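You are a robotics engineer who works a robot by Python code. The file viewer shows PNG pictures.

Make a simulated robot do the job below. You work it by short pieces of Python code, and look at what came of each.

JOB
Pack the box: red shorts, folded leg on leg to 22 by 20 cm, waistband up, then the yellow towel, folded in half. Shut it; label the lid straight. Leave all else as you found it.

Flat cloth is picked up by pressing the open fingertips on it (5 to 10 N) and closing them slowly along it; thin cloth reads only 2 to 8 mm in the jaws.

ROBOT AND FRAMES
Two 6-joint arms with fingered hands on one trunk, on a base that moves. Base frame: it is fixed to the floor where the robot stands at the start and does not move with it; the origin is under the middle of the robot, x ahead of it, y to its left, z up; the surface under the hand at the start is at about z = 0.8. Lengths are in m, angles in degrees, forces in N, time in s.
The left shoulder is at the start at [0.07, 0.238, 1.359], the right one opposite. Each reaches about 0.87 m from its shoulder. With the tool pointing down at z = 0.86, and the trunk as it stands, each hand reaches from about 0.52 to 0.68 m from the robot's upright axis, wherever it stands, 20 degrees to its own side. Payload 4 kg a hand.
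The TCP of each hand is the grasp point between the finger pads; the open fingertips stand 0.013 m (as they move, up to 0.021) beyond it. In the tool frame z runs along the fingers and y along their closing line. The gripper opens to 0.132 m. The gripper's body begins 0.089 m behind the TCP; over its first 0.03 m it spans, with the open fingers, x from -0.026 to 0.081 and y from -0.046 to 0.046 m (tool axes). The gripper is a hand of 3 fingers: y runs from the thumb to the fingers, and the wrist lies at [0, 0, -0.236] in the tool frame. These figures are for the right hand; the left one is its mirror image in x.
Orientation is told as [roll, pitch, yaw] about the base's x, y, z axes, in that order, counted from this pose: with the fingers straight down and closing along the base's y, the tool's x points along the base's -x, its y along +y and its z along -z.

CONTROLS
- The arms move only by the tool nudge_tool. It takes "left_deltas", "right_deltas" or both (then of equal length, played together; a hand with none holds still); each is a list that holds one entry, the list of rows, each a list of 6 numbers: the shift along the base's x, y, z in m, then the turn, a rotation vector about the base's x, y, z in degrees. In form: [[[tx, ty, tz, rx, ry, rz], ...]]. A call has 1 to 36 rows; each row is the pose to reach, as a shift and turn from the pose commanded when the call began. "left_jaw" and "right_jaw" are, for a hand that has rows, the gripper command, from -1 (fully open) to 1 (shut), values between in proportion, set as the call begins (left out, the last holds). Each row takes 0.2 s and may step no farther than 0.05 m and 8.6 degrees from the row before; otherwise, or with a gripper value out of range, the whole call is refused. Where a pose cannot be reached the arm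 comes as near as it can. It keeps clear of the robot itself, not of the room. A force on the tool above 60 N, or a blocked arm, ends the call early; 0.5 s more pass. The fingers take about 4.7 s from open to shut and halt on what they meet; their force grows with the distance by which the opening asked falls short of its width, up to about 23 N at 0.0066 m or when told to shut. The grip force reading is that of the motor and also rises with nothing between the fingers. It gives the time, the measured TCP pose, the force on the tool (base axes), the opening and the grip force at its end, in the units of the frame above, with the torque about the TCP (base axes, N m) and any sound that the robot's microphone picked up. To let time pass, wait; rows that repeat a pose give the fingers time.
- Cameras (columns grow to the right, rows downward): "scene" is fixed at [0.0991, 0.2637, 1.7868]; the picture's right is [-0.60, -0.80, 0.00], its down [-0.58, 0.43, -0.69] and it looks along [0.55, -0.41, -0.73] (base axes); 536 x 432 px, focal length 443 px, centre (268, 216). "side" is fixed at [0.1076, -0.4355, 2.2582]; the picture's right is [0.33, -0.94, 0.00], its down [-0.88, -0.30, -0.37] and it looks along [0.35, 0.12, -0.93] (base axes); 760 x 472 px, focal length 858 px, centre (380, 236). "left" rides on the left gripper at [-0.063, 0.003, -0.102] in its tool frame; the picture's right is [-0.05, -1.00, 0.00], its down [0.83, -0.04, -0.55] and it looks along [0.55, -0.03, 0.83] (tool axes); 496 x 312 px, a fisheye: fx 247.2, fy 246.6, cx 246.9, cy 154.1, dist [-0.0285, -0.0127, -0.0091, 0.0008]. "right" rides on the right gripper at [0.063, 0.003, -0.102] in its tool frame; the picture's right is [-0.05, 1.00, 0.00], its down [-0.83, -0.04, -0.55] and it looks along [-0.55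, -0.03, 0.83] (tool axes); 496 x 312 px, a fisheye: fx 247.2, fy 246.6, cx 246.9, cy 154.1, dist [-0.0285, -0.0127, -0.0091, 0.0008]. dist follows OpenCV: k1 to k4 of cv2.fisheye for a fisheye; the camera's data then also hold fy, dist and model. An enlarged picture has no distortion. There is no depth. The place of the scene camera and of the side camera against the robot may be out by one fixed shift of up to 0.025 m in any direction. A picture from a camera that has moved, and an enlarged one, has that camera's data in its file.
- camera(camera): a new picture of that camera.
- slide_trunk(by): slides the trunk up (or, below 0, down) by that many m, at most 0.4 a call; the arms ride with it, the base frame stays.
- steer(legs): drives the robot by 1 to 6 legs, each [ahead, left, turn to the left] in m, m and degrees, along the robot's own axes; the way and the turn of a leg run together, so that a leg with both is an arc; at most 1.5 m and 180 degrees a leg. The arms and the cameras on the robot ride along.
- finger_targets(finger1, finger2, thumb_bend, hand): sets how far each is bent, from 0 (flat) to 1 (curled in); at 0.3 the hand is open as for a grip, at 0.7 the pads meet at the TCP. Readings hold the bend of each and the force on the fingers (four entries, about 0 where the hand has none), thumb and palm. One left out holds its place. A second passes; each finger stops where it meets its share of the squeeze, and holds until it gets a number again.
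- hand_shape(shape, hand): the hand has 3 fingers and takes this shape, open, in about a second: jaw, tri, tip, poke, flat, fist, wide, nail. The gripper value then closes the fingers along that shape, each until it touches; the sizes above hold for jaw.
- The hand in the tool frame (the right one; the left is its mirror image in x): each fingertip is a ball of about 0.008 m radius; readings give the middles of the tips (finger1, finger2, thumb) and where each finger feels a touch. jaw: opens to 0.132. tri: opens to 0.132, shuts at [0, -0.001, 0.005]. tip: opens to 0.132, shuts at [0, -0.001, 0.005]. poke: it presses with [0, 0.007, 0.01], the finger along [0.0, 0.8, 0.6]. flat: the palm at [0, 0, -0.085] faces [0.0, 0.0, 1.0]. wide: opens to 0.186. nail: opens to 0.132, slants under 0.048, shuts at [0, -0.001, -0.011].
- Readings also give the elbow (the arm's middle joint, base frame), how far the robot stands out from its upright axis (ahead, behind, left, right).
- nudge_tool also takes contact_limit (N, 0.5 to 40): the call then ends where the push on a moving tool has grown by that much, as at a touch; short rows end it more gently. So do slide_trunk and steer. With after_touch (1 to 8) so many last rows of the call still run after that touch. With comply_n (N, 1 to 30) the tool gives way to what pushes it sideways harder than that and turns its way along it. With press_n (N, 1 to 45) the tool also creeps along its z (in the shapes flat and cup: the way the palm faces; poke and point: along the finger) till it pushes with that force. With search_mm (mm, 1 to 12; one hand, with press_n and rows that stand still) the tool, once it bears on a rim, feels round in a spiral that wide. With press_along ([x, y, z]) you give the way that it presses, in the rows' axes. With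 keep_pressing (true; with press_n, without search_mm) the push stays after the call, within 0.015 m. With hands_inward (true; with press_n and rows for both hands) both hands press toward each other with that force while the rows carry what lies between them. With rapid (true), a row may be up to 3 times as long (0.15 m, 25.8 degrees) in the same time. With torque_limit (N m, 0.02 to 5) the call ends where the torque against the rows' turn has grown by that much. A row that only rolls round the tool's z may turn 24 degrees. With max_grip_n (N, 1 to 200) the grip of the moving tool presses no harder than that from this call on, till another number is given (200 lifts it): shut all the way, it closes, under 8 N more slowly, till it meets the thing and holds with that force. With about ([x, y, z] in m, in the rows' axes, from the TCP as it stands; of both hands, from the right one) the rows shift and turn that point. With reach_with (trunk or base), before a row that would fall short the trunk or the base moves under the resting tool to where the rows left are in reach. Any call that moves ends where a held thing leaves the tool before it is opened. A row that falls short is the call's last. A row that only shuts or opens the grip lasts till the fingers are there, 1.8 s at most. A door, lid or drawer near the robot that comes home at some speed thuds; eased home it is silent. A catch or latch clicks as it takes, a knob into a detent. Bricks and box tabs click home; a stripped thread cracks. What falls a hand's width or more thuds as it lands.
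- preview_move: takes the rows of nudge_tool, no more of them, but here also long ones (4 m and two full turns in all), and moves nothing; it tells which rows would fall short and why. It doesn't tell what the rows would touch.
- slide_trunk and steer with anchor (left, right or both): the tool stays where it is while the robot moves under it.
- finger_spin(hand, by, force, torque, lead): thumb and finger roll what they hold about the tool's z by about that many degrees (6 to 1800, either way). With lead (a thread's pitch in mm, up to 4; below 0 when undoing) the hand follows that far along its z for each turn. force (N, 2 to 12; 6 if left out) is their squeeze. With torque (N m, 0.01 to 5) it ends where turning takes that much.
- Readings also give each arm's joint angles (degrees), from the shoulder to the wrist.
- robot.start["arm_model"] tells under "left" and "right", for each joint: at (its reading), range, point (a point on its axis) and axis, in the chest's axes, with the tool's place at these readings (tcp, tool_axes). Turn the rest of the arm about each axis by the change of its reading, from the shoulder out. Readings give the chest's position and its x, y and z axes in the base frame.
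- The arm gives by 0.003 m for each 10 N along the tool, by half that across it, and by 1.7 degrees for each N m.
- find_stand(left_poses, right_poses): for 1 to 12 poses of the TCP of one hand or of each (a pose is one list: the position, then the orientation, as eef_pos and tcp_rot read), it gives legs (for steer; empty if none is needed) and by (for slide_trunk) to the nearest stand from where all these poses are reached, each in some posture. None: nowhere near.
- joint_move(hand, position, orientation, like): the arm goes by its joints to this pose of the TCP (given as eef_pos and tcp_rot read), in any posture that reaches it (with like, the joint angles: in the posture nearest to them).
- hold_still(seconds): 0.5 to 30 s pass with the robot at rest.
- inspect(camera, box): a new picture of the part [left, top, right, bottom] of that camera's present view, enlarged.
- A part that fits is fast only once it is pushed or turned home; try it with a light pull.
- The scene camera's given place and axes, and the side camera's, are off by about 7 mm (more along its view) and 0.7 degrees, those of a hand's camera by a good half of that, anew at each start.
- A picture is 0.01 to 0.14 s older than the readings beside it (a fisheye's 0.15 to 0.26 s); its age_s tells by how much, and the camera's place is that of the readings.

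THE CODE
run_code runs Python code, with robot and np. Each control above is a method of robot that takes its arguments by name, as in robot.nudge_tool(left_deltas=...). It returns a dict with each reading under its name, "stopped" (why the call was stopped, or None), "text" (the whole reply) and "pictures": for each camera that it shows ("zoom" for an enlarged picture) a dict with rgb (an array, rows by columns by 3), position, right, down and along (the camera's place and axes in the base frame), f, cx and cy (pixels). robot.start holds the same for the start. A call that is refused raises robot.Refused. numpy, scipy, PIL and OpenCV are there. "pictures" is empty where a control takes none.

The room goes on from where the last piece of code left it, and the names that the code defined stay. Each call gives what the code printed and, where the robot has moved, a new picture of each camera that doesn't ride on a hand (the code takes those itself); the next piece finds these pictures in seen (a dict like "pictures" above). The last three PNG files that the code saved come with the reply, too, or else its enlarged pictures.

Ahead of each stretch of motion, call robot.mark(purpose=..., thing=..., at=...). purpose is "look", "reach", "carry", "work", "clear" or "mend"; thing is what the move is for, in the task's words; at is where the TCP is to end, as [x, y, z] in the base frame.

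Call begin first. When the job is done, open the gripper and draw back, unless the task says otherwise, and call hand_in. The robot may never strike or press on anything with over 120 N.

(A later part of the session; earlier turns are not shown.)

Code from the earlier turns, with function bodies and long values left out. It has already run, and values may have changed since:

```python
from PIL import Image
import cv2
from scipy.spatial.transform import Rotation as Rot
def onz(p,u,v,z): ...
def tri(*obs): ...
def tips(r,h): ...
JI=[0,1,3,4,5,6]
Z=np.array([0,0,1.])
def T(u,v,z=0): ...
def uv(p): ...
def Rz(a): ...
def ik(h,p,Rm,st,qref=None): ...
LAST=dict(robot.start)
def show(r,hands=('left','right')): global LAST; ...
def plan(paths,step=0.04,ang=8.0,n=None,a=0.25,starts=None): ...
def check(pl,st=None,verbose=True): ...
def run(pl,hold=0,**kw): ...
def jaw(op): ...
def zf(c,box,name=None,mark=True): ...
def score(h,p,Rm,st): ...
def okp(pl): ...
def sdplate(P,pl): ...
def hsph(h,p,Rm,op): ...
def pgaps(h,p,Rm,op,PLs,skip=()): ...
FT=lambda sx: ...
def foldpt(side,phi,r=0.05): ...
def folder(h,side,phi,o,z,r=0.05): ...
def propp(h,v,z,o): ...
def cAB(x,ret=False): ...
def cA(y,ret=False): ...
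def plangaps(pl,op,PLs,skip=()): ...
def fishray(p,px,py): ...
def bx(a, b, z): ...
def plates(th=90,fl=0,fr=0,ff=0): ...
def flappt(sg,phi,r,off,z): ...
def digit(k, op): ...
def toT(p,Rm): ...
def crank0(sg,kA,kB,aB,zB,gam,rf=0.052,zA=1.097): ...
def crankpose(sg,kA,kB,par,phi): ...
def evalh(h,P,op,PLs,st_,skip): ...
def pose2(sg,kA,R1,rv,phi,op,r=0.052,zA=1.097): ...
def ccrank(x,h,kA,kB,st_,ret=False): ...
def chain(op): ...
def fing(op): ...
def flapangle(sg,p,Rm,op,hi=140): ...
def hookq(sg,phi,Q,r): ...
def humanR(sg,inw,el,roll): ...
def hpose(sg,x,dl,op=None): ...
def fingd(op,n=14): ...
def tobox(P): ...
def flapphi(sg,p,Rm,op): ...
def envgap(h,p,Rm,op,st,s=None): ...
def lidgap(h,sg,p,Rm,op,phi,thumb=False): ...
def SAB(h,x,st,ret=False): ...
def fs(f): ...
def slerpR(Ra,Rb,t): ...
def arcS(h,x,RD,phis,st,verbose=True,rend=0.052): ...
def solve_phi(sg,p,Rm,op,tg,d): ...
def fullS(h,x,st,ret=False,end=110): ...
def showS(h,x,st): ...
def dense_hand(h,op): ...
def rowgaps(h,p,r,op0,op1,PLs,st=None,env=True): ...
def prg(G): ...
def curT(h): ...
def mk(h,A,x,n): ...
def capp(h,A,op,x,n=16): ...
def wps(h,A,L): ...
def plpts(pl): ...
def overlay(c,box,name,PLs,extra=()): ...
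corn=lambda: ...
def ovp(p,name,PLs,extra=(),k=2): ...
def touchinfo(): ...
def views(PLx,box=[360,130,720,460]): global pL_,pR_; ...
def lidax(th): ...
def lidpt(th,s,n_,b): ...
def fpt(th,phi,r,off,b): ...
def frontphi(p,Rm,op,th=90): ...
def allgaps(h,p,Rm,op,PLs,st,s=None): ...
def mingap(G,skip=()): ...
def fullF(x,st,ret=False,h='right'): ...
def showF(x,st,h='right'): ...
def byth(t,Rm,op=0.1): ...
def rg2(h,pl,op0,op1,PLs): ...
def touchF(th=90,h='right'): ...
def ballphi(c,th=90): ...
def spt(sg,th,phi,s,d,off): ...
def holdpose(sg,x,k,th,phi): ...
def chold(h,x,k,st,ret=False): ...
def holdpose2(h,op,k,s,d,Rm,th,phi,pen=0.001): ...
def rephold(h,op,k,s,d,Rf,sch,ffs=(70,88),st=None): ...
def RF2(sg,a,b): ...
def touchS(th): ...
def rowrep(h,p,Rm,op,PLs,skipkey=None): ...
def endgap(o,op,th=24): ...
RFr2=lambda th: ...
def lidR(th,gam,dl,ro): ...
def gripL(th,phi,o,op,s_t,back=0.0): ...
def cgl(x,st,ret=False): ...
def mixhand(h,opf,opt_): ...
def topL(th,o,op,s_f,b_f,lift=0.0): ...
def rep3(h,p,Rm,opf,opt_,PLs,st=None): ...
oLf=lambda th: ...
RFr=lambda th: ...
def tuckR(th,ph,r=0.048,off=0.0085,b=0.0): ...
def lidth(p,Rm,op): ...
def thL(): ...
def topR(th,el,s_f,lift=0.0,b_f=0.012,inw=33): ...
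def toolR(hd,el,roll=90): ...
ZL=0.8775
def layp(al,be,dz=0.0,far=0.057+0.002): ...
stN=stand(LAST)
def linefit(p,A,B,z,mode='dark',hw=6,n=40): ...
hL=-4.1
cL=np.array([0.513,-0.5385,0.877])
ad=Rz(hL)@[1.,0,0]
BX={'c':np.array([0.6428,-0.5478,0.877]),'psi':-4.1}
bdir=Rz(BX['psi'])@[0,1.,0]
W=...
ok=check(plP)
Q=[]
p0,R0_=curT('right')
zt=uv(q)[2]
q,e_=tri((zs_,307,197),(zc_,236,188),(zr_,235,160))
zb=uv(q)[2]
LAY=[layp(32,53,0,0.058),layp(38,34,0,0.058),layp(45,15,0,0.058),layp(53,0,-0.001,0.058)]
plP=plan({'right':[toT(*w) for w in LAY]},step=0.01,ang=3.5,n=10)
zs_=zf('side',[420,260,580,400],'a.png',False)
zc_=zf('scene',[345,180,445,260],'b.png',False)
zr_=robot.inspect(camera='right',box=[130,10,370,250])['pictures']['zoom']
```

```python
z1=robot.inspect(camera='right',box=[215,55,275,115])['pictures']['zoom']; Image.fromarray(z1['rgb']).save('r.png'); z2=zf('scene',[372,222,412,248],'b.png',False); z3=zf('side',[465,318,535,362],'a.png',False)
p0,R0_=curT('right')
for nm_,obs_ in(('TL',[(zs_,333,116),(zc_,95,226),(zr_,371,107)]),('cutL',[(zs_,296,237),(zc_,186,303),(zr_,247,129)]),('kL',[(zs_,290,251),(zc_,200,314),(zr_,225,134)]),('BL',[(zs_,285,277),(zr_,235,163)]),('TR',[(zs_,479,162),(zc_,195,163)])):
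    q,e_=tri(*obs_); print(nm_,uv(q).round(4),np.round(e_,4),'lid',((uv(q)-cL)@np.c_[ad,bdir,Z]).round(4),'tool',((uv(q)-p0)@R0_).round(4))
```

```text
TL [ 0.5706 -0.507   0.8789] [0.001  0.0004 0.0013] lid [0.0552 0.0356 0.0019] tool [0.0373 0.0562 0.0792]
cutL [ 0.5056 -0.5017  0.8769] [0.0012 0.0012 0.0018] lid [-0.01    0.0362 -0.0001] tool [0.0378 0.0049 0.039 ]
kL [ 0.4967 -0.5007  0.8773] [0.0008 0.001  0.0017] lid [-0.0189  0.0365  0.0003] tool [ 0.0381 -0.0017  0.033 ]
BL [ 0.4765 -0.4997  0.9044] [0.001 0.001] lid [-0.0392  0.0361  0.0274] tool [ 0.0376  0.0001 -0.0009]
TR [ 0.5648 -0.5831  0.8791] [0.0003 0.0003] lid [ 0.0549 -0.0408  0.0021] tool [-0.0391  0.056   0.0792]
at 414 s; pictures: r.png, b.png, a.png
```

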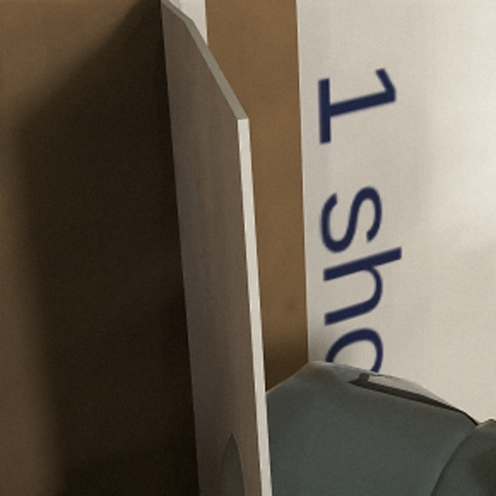

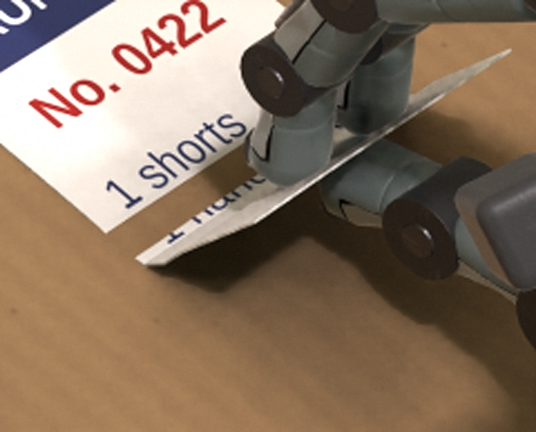

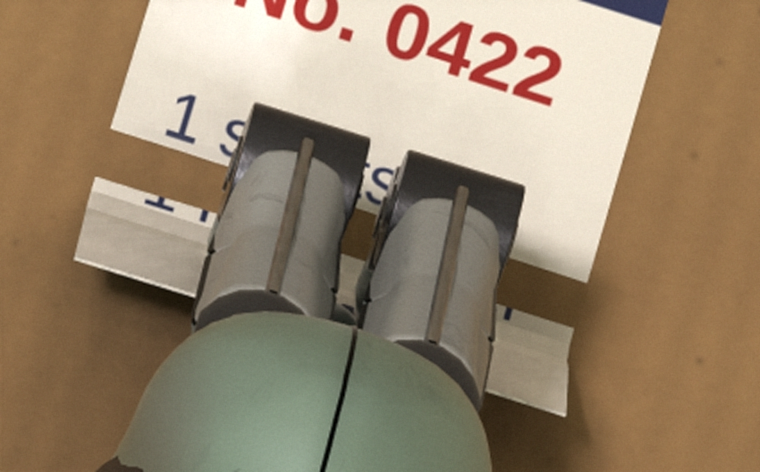

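```python
p0,R0_=curT('right'); opS=0.02; RS_=toolR(hL,93)
def rubp(x,z): return np.array([cL[0],cL[1],0.877])+ad*x+bdir*(-0.0026)+Z*z-RS_@np.array([0,0.008+opS/2,0.005]),RS_
for x_ in(0.043,0,-0.046): w=rubp(x_,0.009); sI=ik('right',*toT(*w),stN); print(score('right',*toT(*w),stN).round(0),sI['q'].round(0),uv(sI['el']).round(2))
show(robot.nudge_tool(right_deltas=[[[0,0,0.001,0,0,0],[0,0,0.003,0,0,0],[*np.round(T(*(-ad*0.003))-T(0,0,0),5)[:2].tolist(),0.006,0,0,0]]],right_jaw=jaw(opS)),('right',)) if 0 else None
W=[toT(p0+Z*0.004-ad*0.001,R0_),toT(p0+Z*0.018-ad*0.013,slerpR(R0_,RS_,0.12)),toT(p0+Z*0.034-ad*0.004,slerpR(R0_,RS_,0.4)),toT(rubp(0.025,0.045)[0],slerpR(R0_,RS_,0.85)),toT(*rubp(0.043,0.022))]
plP=plan({'right':W},step=0.014,ang=5,n=14,a=0.3); ok=check(plP); rg2('right',plP,0,opS,{'lid':plates(0,90,90,90)['lid']})
for i,(p,r) in enumerate(zip(*plP['right'][:2])):
    op=min(opS,0.028*(0.2*(i+1))); c=uv(p+r.as_matrix()@digit(2,op))-[cL[0],cL[1],0.877]; print(i,'thumb %.3f %.3f'%(c@ad,c[2]),end='; ')
```

```text
5.0 [ 32.  23.  61.  19. -98. 167.] [ 0.29 -0.45  1.13]
9.0 [  22.   27.   74. -155.  101.   -9.] [ 0.24 -0.46  1.11]
13.0 [  12.   33.   86. -148.  102.   -4.] [ 0.19 -0.48  1.1 ]
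 plan right rows 52 margin 4 maxdq 4 v range -0.58 -0.44 bad [] qend [  32.   24.   63.   19. -100.  168.] elbow [ 0.28 -0.45  1.13]
lid:7 lid:7 lid:7 lid:7 lid:9 lid:11 lid:12 lid:14 lid:16 lid:17 lid:19 lid:20 lid:22 lid:24 lid:27 lid:29 lid:31 lid:33 lid:35 lid:37 lid:38 lid:39 lid:39 lid:40 lid:40 lid:40 lid:40 lid:40 lid:40 lid:40 lid:39 lid:39 lid:38 lid:38 lid:37 lid:36 lid:35 lid:34 lid:33 lid:32 lid:29 lid:27 lid:24 lid:21 lid:19 lid:17 lid:15 lid:13 lid:12 lid:11 lid:11 lid:11
0 thumb -0.045 0.017; 1 thumb -0.047 0.017; 2 thumb -0.050 0.017; 3 thumb -0.052 0.018; 4 thumb -0.053 0.019; 5 thumb -0.054 0.021; 6 thumb -0.056 0.023; 7 thumb -0.057 0.024; 8 thumb -0.059 0.026; 9 thumb -0.061 0.027; 10 thumb -0.062 0.029; 11 thumb -0.062 0.031; 12 thumb -0.062 0.032; 13 thumb -0.061 0.035; 14 thumb -0.060 0.037; 15 thumb -0.058 0.039; 16 thumb -0.057 0.041; 17 thumb -0.055 0.044; 18 thumb -0.053 0.045; 19 thumb -0.050 0.047; 20 thumb -0.048 0.048; 21 thumb -0.045 0.049; 22 thumb -0.043 0.050; 23 thumb -0.039 0.050; 24 thumb -0.034 0.050; 25 thumb -0.029 0.050; 26 thumb -0.023 0.050; 27 thumb -0.016 0.050; 28 thumb -0.009 0.050; 29 thumb -0.001 0.050; 30 thumb 0.007 0.050; 31 thumb 0.014 0.049; 32 thumb 0.022 0.049; 33 thumb 0.030 0.048; 34 thumb 0.037 0.047; 35 thumb 0.044 0.047; 36 thumb 0.050 0.046; 37 thumb 0.055 0.045; 38 thumb 0.059 0.044; 39 thumb 0.063 0.042; 40 thumb 0.066 0.040; 41 thumb 0.069 0.037; 42 thumb 0.071 0.034; 43 thumb 0.073 0.032; 44 thumb 0.074 0.029; 45 thumb 0.076 0.027; 46 thumb 0.077 0.025; 47 thumb 0.078 0.024; 48 thumb 0.078 0.023; 49 thumb 0.079 0.022; 50 thumb 0.079 0.021; 51 thumb 0.079 0.021;
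at 414 s; pictures: none, as the robot has not moved
```

```python
RS_=Rot.from_rotvec(bdir*np.radians(33)).as_matrix()@toolR(hL,60); print(RS_.round(2))
for x_ in(0.043,0,-0.046): w=rubp(x_,0.009); sI=ik('right',*toT(*w),stN); print(score('right',*toT(*w),stN).round(0),sI['q'].round(0),uv(sI['el']).round(2))
W=[toT(p0+Z*0.004-ad*0.001,R0_),toT(p0+Z*0.017-ad*0.011,slerpR(R0_,RS_,0.15)),toT(p0+Z*0.028-ad*0.002,slerpR(R0_,RS_,0.42)),toT(rubp(0.025,0.045)[0],slerpR(R0_,RS_,0.85)),toT(*rubp(0.043,0.020))]
plP=plan({'right':W},step=0.016,ang=6,n=14,a=0.3); ok=check(plP); rg2('right',plP,0,opS,{'lid':plates(0,90,90,90)['lid']})
for i,(p,r) in enumerate(zip(*plP['right'][:2])):
    op=min(opS,0.028*(0.2*(i+1))); c=uv(p+r.as_matrix()@digit(2,op))-[cL[0],cL[1],0.877]; f=uv(p+r.as_matrix()@digit(0,op))-[cL[0],cL[1],0.877]; print(i,'thumb %.3f %.3f fing %.3f %.3f'%(c@ad,c[2],f@ad,f[2]))
```

```text
[[ 0.07  1.   -0.05]
 [ 1.   -0.07  0.  ]
 [-0.   -0.05 -1.  ]]
14.0 [  24.   27.   73.   24. -101.   -9.] [ 0.25 -0.46  1.11]
13.0 [  14.   32.   84.   31. -102.   -5.] [ 0.2  -0.48  1.1 ]
15.0 [   4.   38.   94.   38. -100.    1.] [ 0.15 -0.5   1.11]
 plan right rows 14 margin 12 maxdq 12 v range -0.60 -0.46 bad [] qend [  24.   27.   74.   25. -103.   -9.] elbow [ 0.25 -0.46  1.11]
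lid:8 lid:11 lid:16 lid:23 lid:30 lid:34 lid:35 lid:36 lid:36 lid:35 lid:28 lid:19 lid:13 lid:11
0 thumb -0.045 0.019 fing -0.028 0.032
1 thumb -0.049 0.021 fing -0.027 0.038
2 thumb -0.058 0.027 fing -0.031 0.045
3 thumb -0.063 0.033 fing -0.032 0.051
4 thumb -0.061 0.040 fing -0.028 0.056
5 thumb -0.056 0.044 fing -0.023 0.057
6 thumb -0.048 0.045 fing -0.013 0.055
7 thumb -0.035 0.046 fing 0.001 0.053
8 thumb -0.020 0.046 fing 0.016 0.050
9 thumb -0.009 0.045 fing 0.027 0.046
10 thumb -0.001 0.038 fing 0.035 0.037
11 thumb 0.004 0.030 fing 0.040 0.028
12 thumb 0.006 0.025 fing 0.042 0.022
13 thumb 0.007 0.023 fing 0.043 0.020
at 414 s; pictures: none, as the robot has not moved
```

```python
robot.mark(purpose='work',thing='label: let go of its end and rub it onto the lid',at=T(*rubp(-0.046,0.009)[0]).tolist())
rows=np.vstack([[0,0,0.0005,0,0,0],plP['right'][2]])
show(robot.nudge_tool(right_deltas=[rows.round(5).tolist()],right_jaw=jaw(opS)),('right',))
zs_=zf('side',[420,260,580,400],'a.png',False); zc_=zf('scene',[345,180,445,260],'b.png',False); zr_=robot.camera(camera='right')['pictures']['right']; Image.fromarray(cv2.resize(zr_['rgb'],None,fx=2,fy=2)).save('r.png')
```

```text
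t=419.4 stopped=None base [ 0.0732 -0.0591  1.3611] hd -5.5
  right uvz [ 0.539  -0.541   0.9029] yaw,roll,pitch [-93.8   0.5   3.8] F [0.  0.  0.2] open 0.0213 grip 0.1 ff [0.0, 0.1, 0.0, 0.1, 0.1, 0.1] q [24.4, 26.9, 0.0, 73.9, 24.2, -103.5, -9.1]
   right joints allow a turn about the tool's z of: [180.0, -160.0]
at 419 s; pictures: scene, side, a.png, b.png, r.png
```

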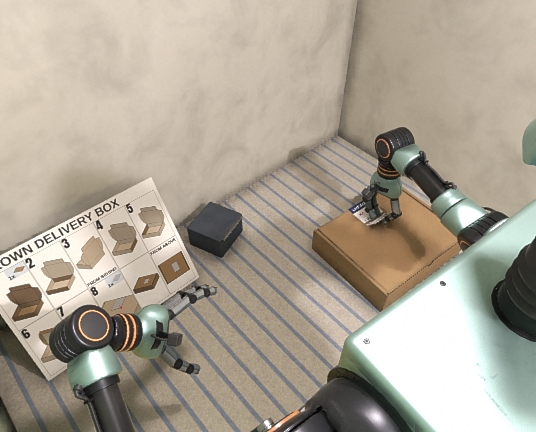

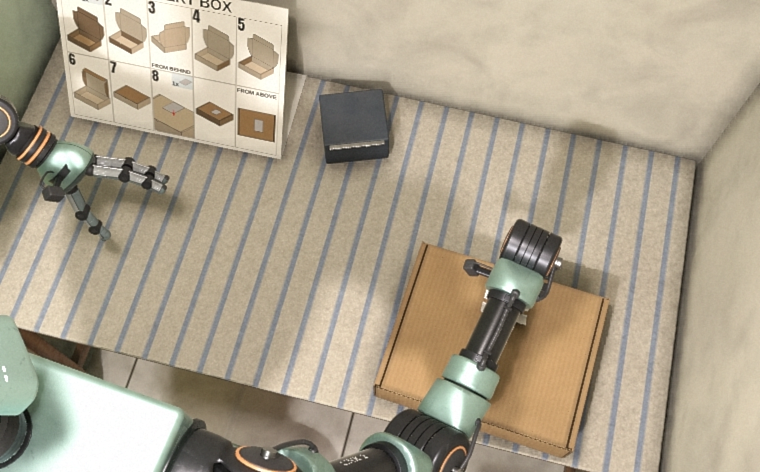

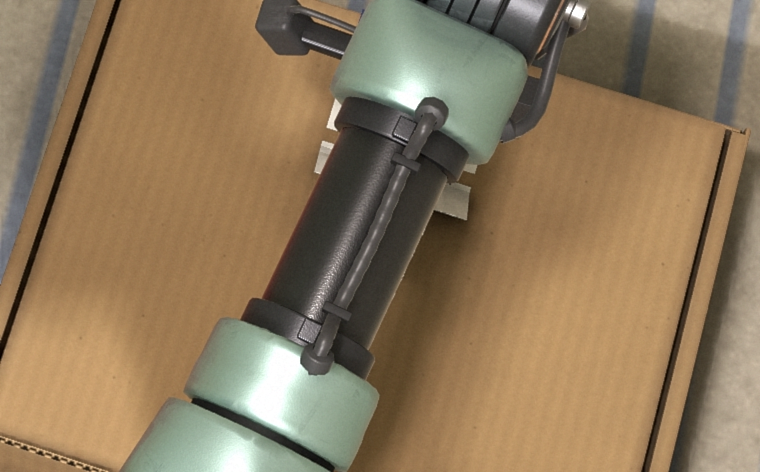

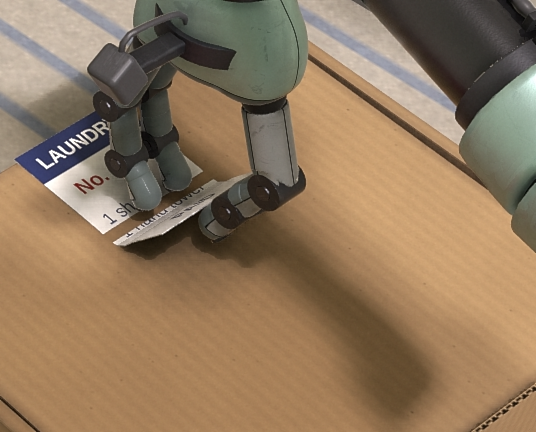

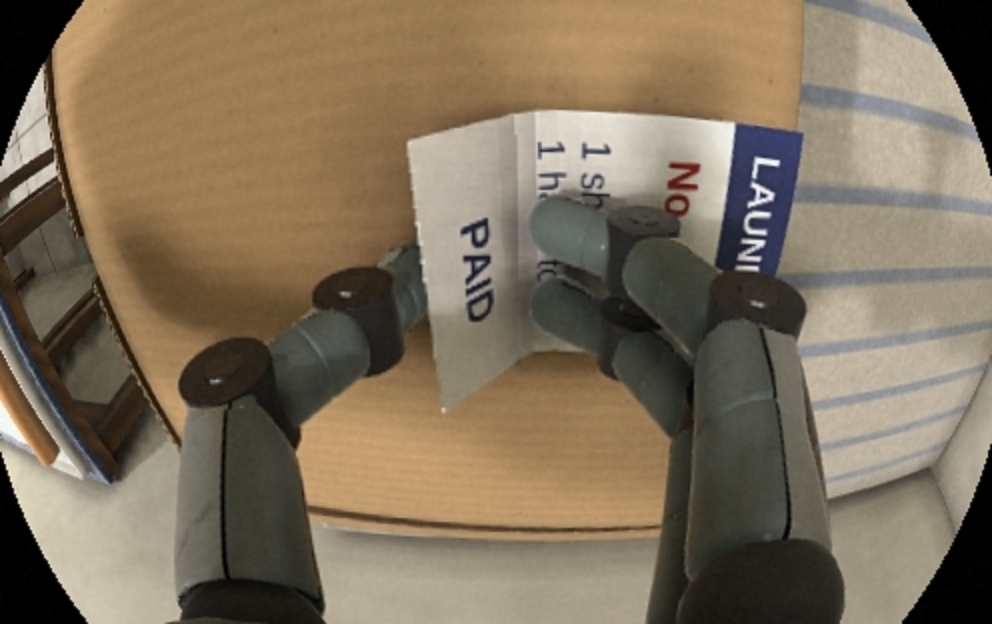

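```python
print(LAST['right_touch'],LAST['right_fingertips'],LAST['right_force'],LAST['right_finger forces'])
z1=robot.inspect(camera='right',box=[165,50,305,215])['pictures']['zoom']; Image.fromarray(z1['rgb']).save('r.png'); z2=zf('scene',[343,196,403,236],'b.png',False); z3=zf('side',[365,225,625,470],'a.png',False)
```

```text
[[0.0116, 0.0006, 0.0039], [-0.0112, 0.0003, 0.0046], [0.0003, -0.0003, 0.004]] [[0.0118, 0.0179, 0.0051], [-0.0112, 0.0174, 0.0057], [-0.0001, -0.018, 0.0037]] [0.0, 0.0, 0.2] [0.0, 0.1, 0.0, 0.1, 0.1, 0.1]
at 419 s; pictures: r.png, b.png, a.png
```

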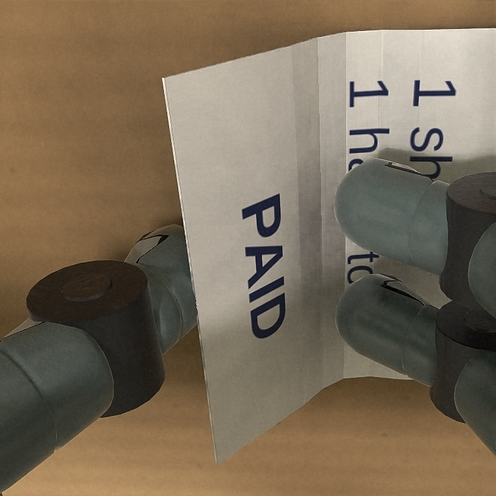

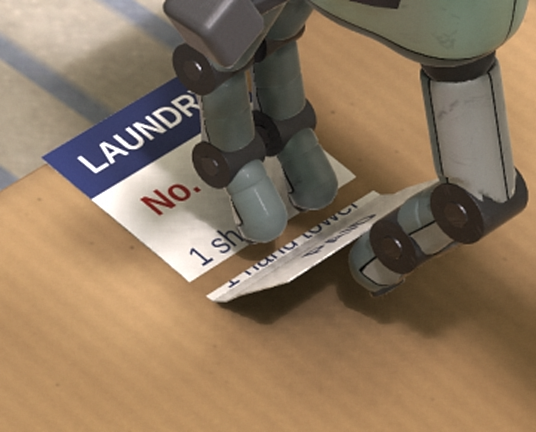

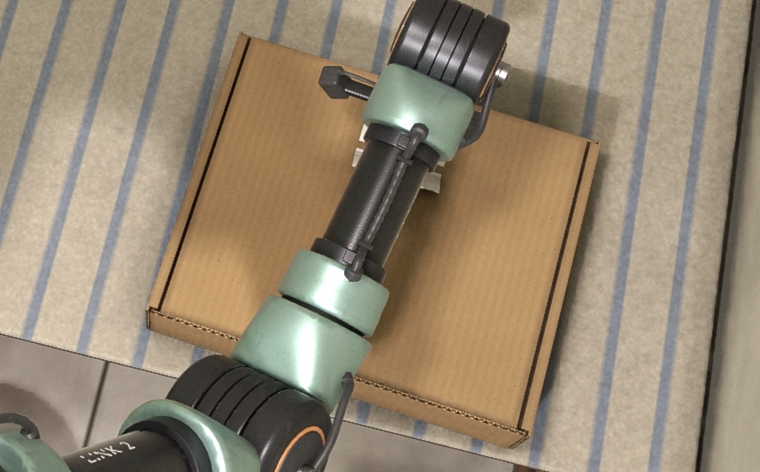

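```python
lf=linefit(z3,(160,311),(248,37),0.877); rf=linefit(z3,(520,428),(589,143),0.877); print(lf,rf)
LC4=np.array([uv(onz(z3,*q,0.877)) for q in((248,37),(589,143),(520,428),(160,311))]); print(LC4.round(4),LC4.mean(0).round(4))
hL=(lf[0]+rf[0])/2; ad=Rz(hL)@[1.,0,0]; bdir=Rz(hL)@[0,1.,0]; adir=ad; cL=LC4.mean(0); cL=cL+bdir*((np.r_[(lf[1]+rf[1])/2,0.877]-cL)@bdir); print(hL,cL.round(4))
BX={'c':cL+ad*0.130,'psi':hL}; M=np.c_[ad,bdir,Z]; p0,R0_=curT('right')
zr_=robot.camera(camera='right')['pictures']['right']
for nm_,obs_ in(('BL',[(z1,163,78),(z2,289,283)]),('BR',[(z1,217,463),(z2,428,184)]),('kL',[(z1,345,31),(z2,207,296)]),('TL',[(zr_,401,66),(z2,42,158)])):
    q,e_=tri(*obs_); print(nm_,np.round(e_,4),'lid',((uv(q)-cL)@M).round(4),'tool',((uv(q)-p0)@R0_).round(4))
for nm_,px_ in(('kL',(345,31)),('kR',(343,378))): print(nm_,((uv(onz(z1,*px_,0.878))-cL)@M).round(4))
print([((p0+R0_@np.array(t)-cL)@M).round(4) for t in LAST['right_fingertips']])
print(corn())
```

```text
(-4.28, array([ 0.5026, -0.3814]), 2e-05) (-4.44, array([ 0.4791, -0.6909]), 3e-05)
[[ 0.6359 -0.3901  0.877 ]
 [ 0.6109 -0.7019  0.877 ]
 [ 0.3537 -0.6828  0.877 ]
 [ 0.3758 -0.3736  0.877 ]] [ 0.4941 -0.5371  0.877 ]
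-4.36 [ 0.4941 -0.5364  0.877 ]
BL [0.0002 0.0002] lid [0.0309 0.0389 0.0358] tool [ 0.0402 -0.0144 -0.0088]
BR [0.0024 0.0024] lid [ 0.0324 -0.0249  0.0406] tool [-0.0236 -0.0138 -0.0139]
kL [0.0009 0.0009] lid [0.0562 0.0396 0.0081] tool [0.0407 0.0127 0.0171]
TL [0.0008 0.0008] lid [0.1303 0.0385 0.0068] tool [0.0388 0.0867 0.0136]
kL [0.0556 0.0377 0.001 ]
kR [ 0.0555 -0.04    0.001 ]
[array([0.0625, 0.0108, 0.0197]), array([ 0.0622, -0.0122,  0.019 ]), array([ 0.0269, -0.0015,  0.0234])]
[array([ 0.3741, -0.3618,  0.878 ]), array([ 0.349 , -0.6908,  0.878 ]), array([ 0.6363, -0.3818,  0.878 ]), array([ 0.6112, -0.7108,  0.878 ])]
at 419 s; pictures: none, as the robot has not moved
```

```python
show(robot.hold_still(seconds=1.0),('right',))
z1=robot.inspect(camera='right',box=[165,50,305,215])['pictures']['zoom']; Image.fromarray(z1['rgb']).save('r.png'); z2=zf('scene',[343,196,403,236],'b.png',False); zr_=robot.camera(camera='right')['pictures']['right']; Image.fromarray(cv2.resize(zr_['rgb'],None,fx=2,fy=2)).save('r2.png'); print(z1['age_s'],z2['age_s'])
```

```text
t=420.5 stopped=None base [ 0.0731 -0.0589  1.3611] hd -5.5
  right uvz [ 0.5389 -0.541   0.9032] yaw,roll,pitch [-93.9   0.4   3.8] F [-0.2  0.2  0.3] open 0.0213 grip 0.0 ff [0.0, 0.1, 0.0, 0.0, 0.0, 0.0] q [24.4, 26.9, 0.0, 74.0, 24.2, -103.5, -9.1]
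0.241 0.075
at 420 s; pictures: scene, side, r.png, b.png, r2.png
```

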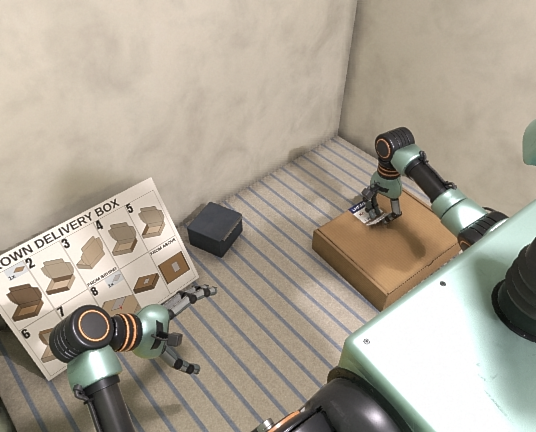

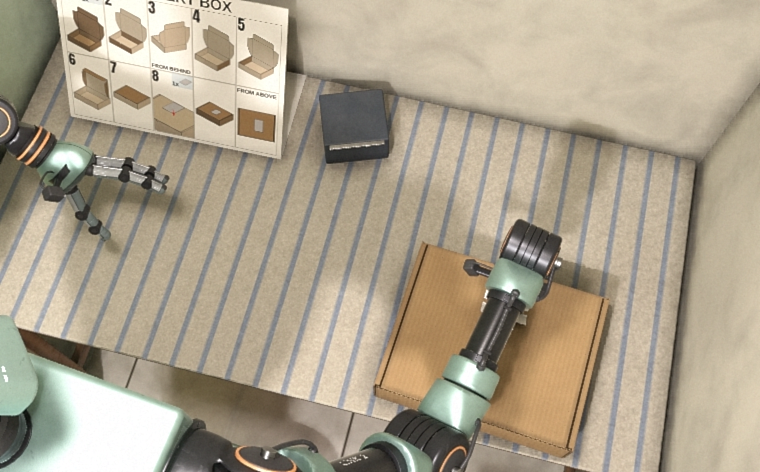

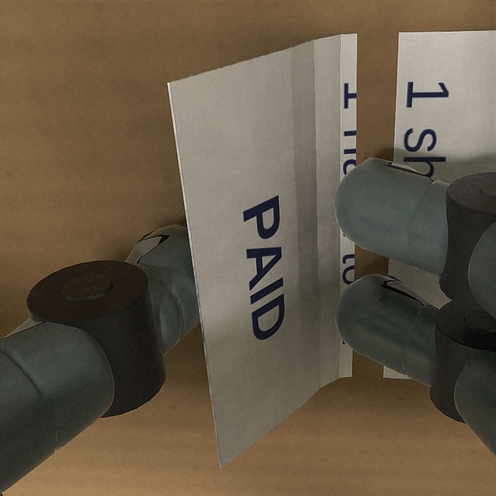

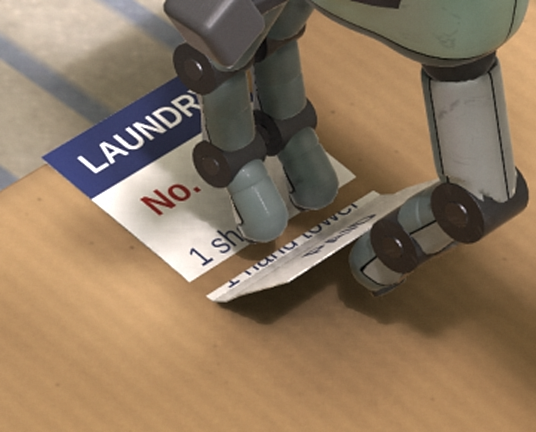

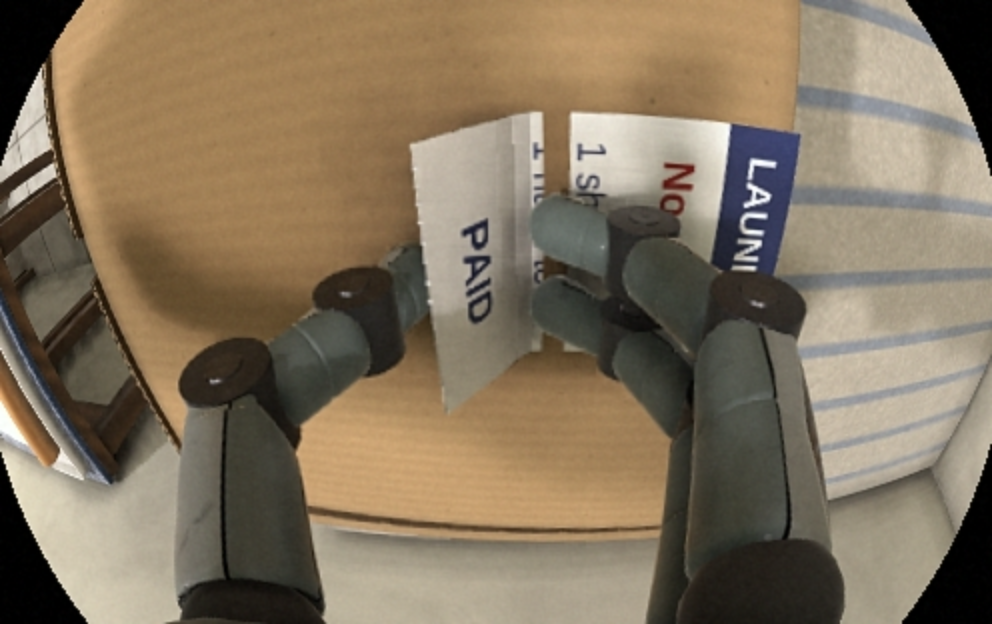

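```python
tq=np.array([0,-0.018,0.0037]); LC=np.array([cL[0],cL[1],0.877])
def RE(el): return Rot.from_rotvec(bdir*np.radians(el-60)).as_matrix()@toolR(hL,60)
def thp(x,z,el,b=-0.001): Rm=RE(el); return LC+ad*x+bdir*b+Z*z-Rm@tq,Rm
W=[thp(0.0269+0.0036*t,0.0234-0.0046*t,93.8-38.8*t,-0.0015) for t in(0.25,0.5,0.75,1)]
plP=plan({'right':[toT(*w) for w in W]},step=0.016,ang=6,n=7); ok=check(plP); rg2('right',plP,opS,opS,{'lid':plates(0,90,90,90)['lid']})
print(LAST['right_bend'])
if ok:
    robot.mark(purpose='mend',thing='label: take its raised end again and bring it back to the middle of the lid',at=T(*thp(-0.044,0.019,55)[0]).tolist())
    run(plP,contact_limit=4)
    z1=robot.inspect(camera='right',box=[150,30,350,230])['pictures']['zoom']; Image.fromarray(z1['rgb']).save('r.png'); z2=zf('scene',[343,190,415,238],'b.png',True)
```

```text
plan right rows 9 margin 12 maxdq 9 v range -0.54 -0.46 bad [] qend [-10.  45. 102.  39. -54.   9.] elbow [ 0.09 -0.53  1.13]
lid:11 lid:12 lid:11 lid:11 lid:10 lid:9 lid:9 lid:8 lid:8
[0.64, 0.64, 0.63]
t=422.8 stopped=None base [ 0.0723 -0.059   1.3611] hd -5.5
  right uvz [ 0.5369 -0.541   0.9089] yaw,roll,pitch [-93.9  -2.4 -35. ] F [-0.3  0.   0.4] open 0.0215 grip 0.1 ff [0.0, 0.0, 0.0, 0.0, 0.0, 0.1] q [-10.2, 45.1, 0.0, 102.2, 38.9, -53.6, 9.6]
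   right joints allow a turn about the tool's z of: [160.0, -180.0]
at 423 s; pictures: scene, side, r.png, b.png
```

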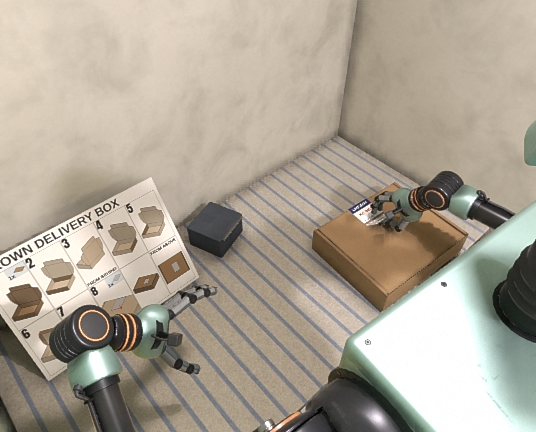

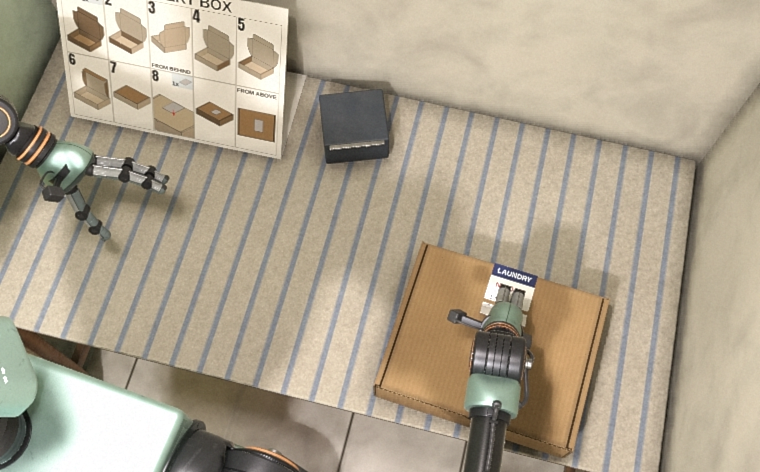

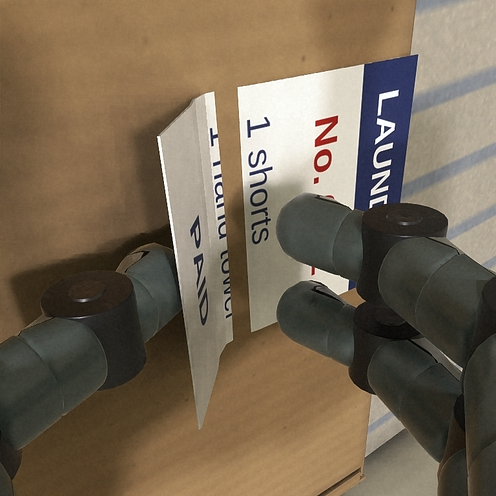

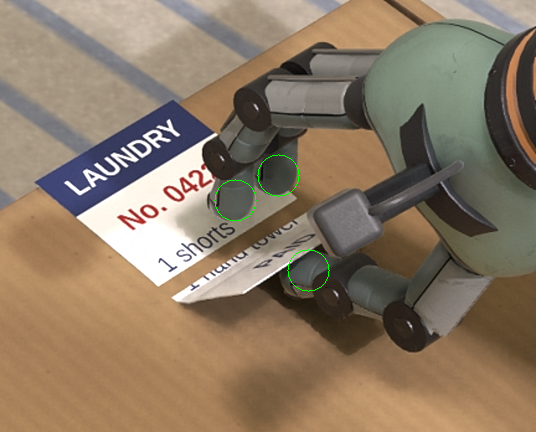

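```python
show(robot.finger_targets(finger1=0.80,finger2=0.80,hand='right'),('right',)); print(LAST['right_bend'],LAST['right_fingertips'],LAST['right_touch'])
z1=robot.inspect(camera='right',box=[150,30,350,230])['pictures']['zoom']; Image.fromarray(z1['rgb']).save('r.png'); z2=zf('scene',[343,190,415,238],'b.png',False); z3=zf('side',[450,245,570,345],'a.png',False)
```

```text
t=424.1 stopped=None base [ 0.0722 -0.059   1.3611] hd -5.5
  right uvz [ 0.5363 -0.5411  0.909 ] yaw,roll,pitch [-93.9  -2.4 -34.9] F [-0.4 -0.4  0.5] open 0.0061 grip 0.7 ff [0.4, 0.5, 0.1, 0.1, 0.2, 0.0] q [-10.3, 45.2, 0.0, 102.3, 39.0, -53.6, 9.6]
[0.78, 0.78, 0.63] [[0.0123, -0.005, -0.0051], [-0.0126, -0.0051, -0.0054], [-0.0001, -0.0195, 0.0037]] [[0.012, -0.0121, -0.0034], [-0.0116, -0.0119, -0.005], [0.0006, -0.0105, 0.0017]]
at 424 s; pictures: scene, side, r.png, b.png, a.png
```

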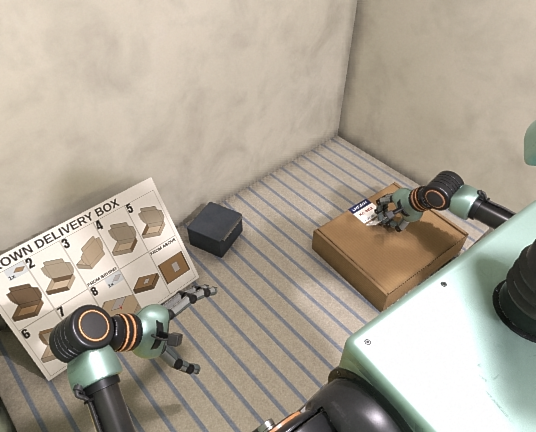

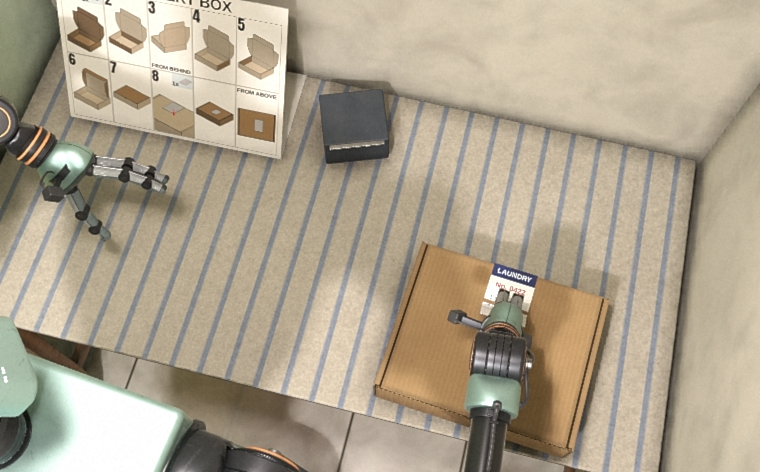

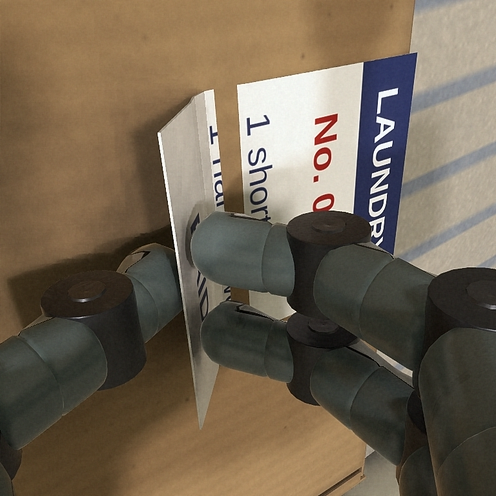

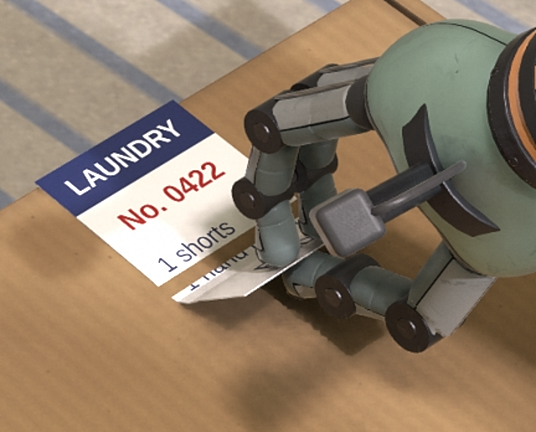

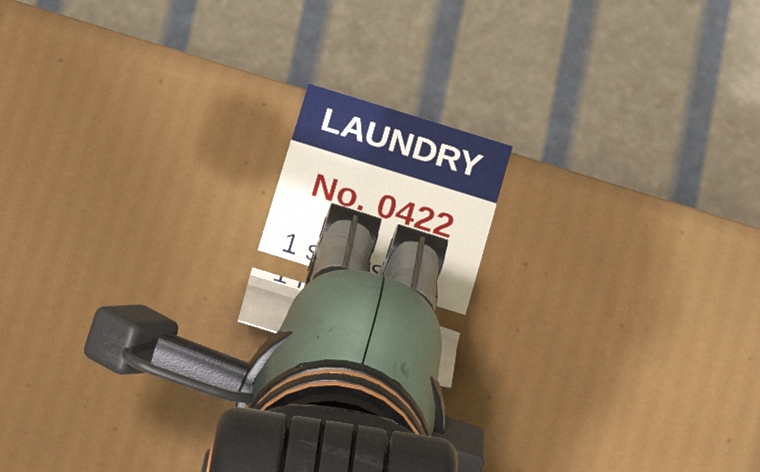

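```python
p0,R0_=curT('right')
plP=plan({'right':[toT(p0-ad*0.008+Z*0.002,R0_)]},step=0.004,ang=6,n=3); run(plP,contact_limit=3); print(LAST['right_bend'],LAST['right_fingertips'],LAST['right_touch'])
z1=robot.inspect(camera='right',box=[150,30,350,230])['pictures']['zoom']; Image.fromarray(z1['rgb']).save('r.png'); z2=zf('scene',[343,190,415,238],'b.png',False); z3=zf('side',[450,245,570,345],'a.png',False)
```

```text
t=425.2 stopped=None base [ 0.0726 -0.0593  1.3611] hd -5.5
  right uvz [ 0.5296 -0.5404  0.9105] yaw,roll,pitch [-93.9  -2.5 -35. ] F [ 1.7 -0.1 -0.6] open 0.0059 grip 1.3 ff [1.1, 0.0, 0.0, 0.0, 1.3, 0.0] q [-12.2, 46.9, 0.0, 103.7, 39.2, -52.6, 11.4]
   right joints allow a turn about the tool's z of: [160.0, -180.0]
[0.8, 0.79, 0.4] [[0.0118, -0.0082, -0.0088], [-0.0122, -0.0072, -0.0073], [-0.0001, -0.0195, 0.0037]] [[0.0092, -0.0129, -0.0007], None, [0.0004, -0.0141, -0.0002]]
at 425 s; pictures: scene, side, r.png, b.png, a.png
```

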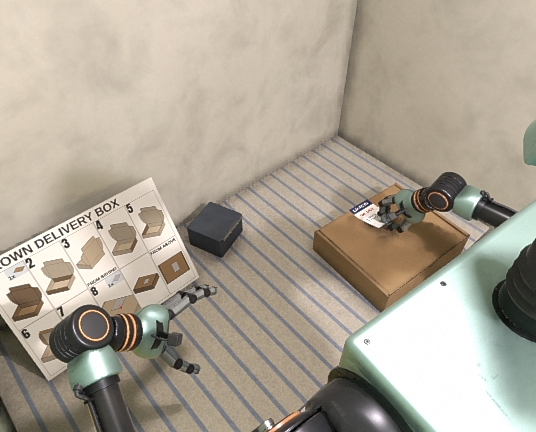

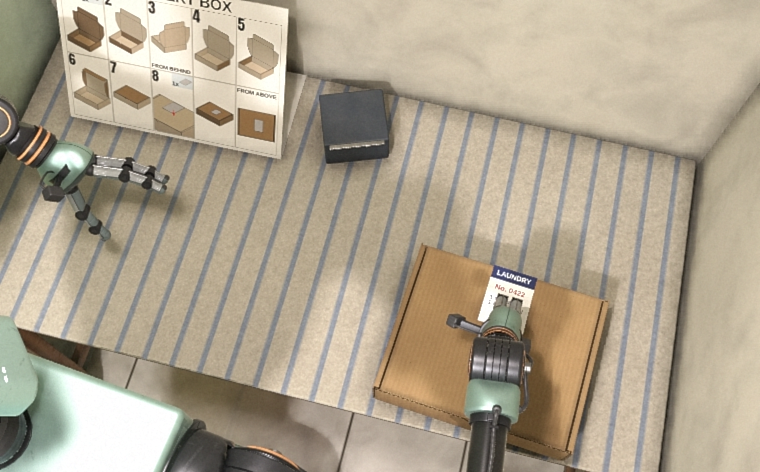

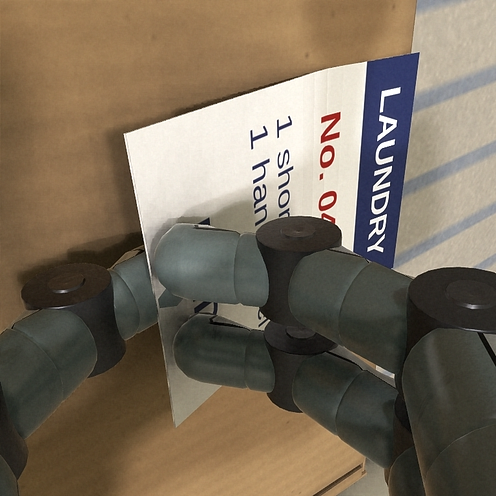

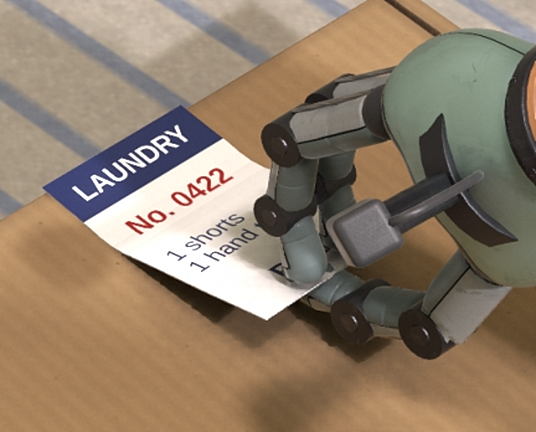

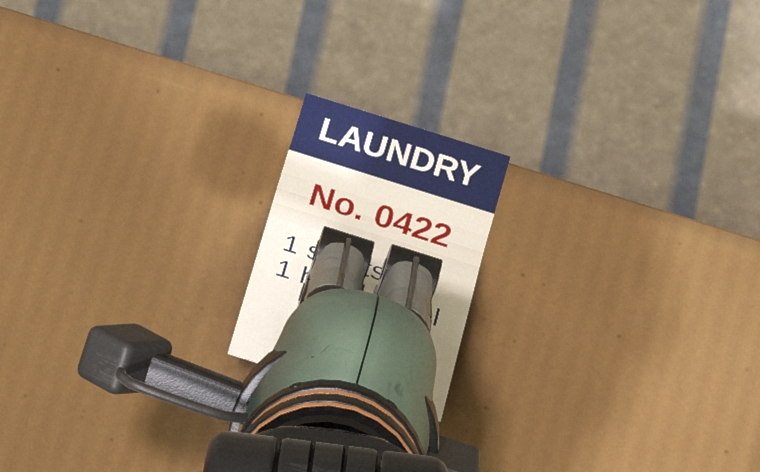

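```python
cL=cL-ad*0.0035; LC=np.array([cL[0],cL[1],0.877]); BX['c']=BX['c']-ad*0.0035
p0,R0_=curT('right'); R55=RE(55); pinp=lambda x,z,Rm,b=-0.001:(LC+ad*x+bdir*b+Z*z-Rm@np.array([0,0,0.0045]),Rm)
print(((p0+R0_@np.array([0,0,0.0045])-LC)@np.c_[ad,bdir,Z]).round(4))
W=[pinp(0.0415,0.034,R55),pinp(0.055,0.056,R55),pinp(0.068,0.082,R55),pinp(0.072,0.108,R55)]
plP=plan({'right':[toT(*w) for w in W]},step=0.011,ang=6,n=8); assert check(plP)
run(plP,right_jaw=1,max_grip_n=9,contact_limit=5); print(LAST['right_bend'],LAST['right_fingertips'],LAST['right_touch'])
z1=robot.inspect(camera='right',box=[130,10,370,250])['pictures']['zoom']; Image.fromarray(z1['rgb']).save('r.png'); z2=zf('scene',[335,160,435,240],'b.png',False); z3=zf('side',[365,225,625,470],'a.png',False)
```

```text
[ 0.0418 -0.0013  0.0298]
 plan right rows 12 margin 36 maxdq 2 v range -0.56 -0.53 bad [] qend [ -4.  52. 108.  44. -63.  15.] elbow [ 0.11 -0.56  1.16]
t=426.3 stopped=stopped in row 2 (right hand): the force on the tool changed by as much as was asked; the commanded pose now lies on the row's line, as far along as the tool got base [ 0.0722 -0.0582  1.3611] hd -5.5
  right uvz [ 0.5315 -0.5392  0.9168] yaw,roll,pitch [-93.7  -2.5 -35.2] F [ 4.2 -0.7  9.6] open 0.0346 grip 3.3 ff [0.0, 0.0, 0.0, 0.0, 9.9, 0.1] q [-12.0, 47.4, 0.0, 104.3, 39.5, -52.9, 11.7]
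   right joints allow a turn about the tool's z of: [160.0, -180.0] | stopped in row 2 (right hand): the force on the tool changed by as much as was asked; the commanded pose now lies on the row's line, as far along as the tool got
[0.7, 0.71, 0.52] [[0.012, 0.0095, 0.003], [-0.012, 0.0053, 0.0045], [-0.0003, -0.0398, 0.0051]] [None, None, [-0.0009, -0.0436, 0.0141]]
at 428 s; pictures: scene, side, r.png, b.png, a.png
```

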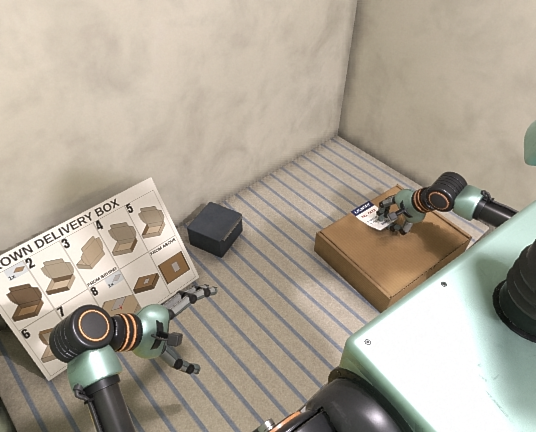

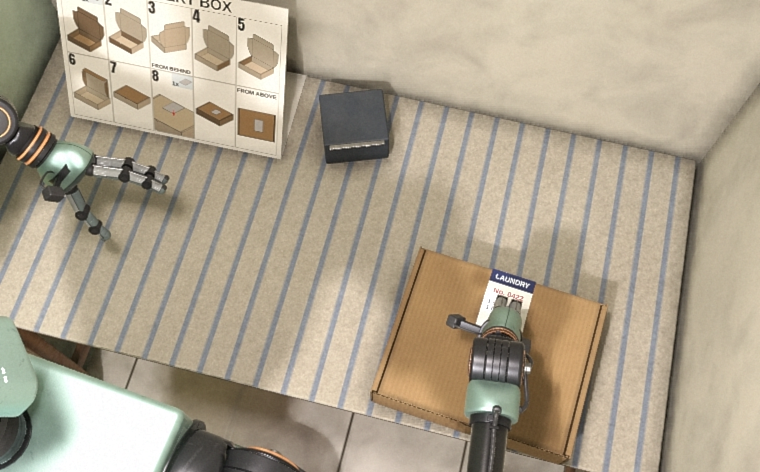

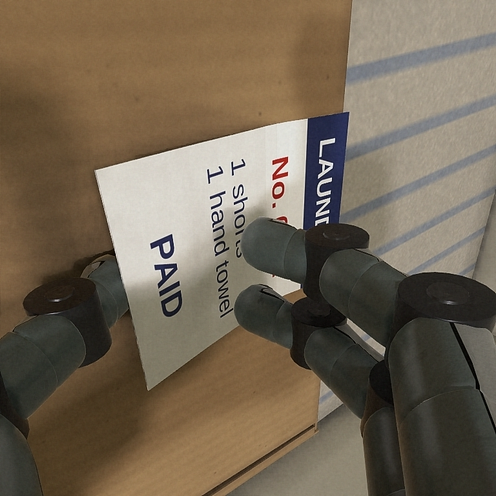

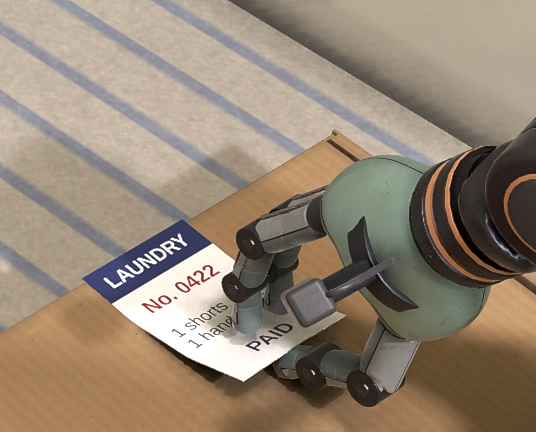

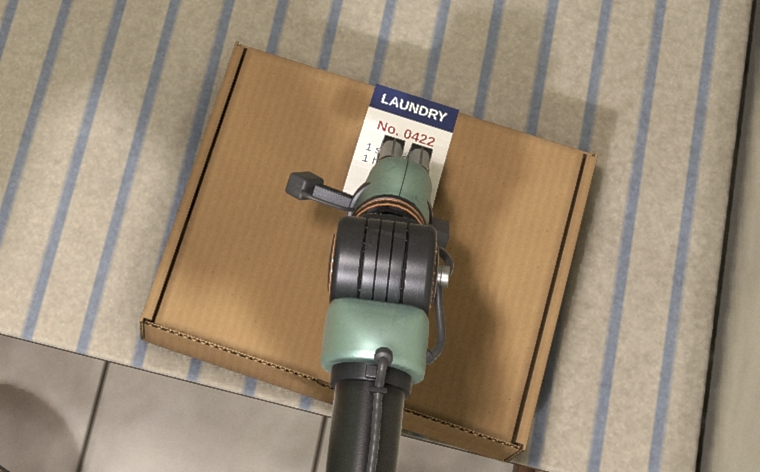

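```python
z3=zf('side',[365,225,625,470],'a.png')
z4=zf('scene',[335,150,445,240],'b.png')
z5=zf('right',[100,0,400,260],'c.png')
print(LC,cL,ZL,hL,ad,bdir,tq,opS)
print(curT('right'))
print([uv(t).round(4) for t in tips(LAST,'right')])
```

```text
Traceback (most recent call last):
  File "code283", line 3, in <module>
    z5=zf('right',[100,0,400,260],'c.png')
  File "code19", line 3, in zf
    p=fix(robot.inspect(camera=c,box=box)['pictures']['zoom'],c); im=p['rgb'].copy()
  File "code9", line 2, in fix
    def fix(p,c): return adj(p,CC[{'side':0,'scene':1}[c]])
                                  ~~~~~~~~~~~~~~~~~~~~^^^
KeyError: 'right'
at 429 s; pictures: a.png, b.png
```

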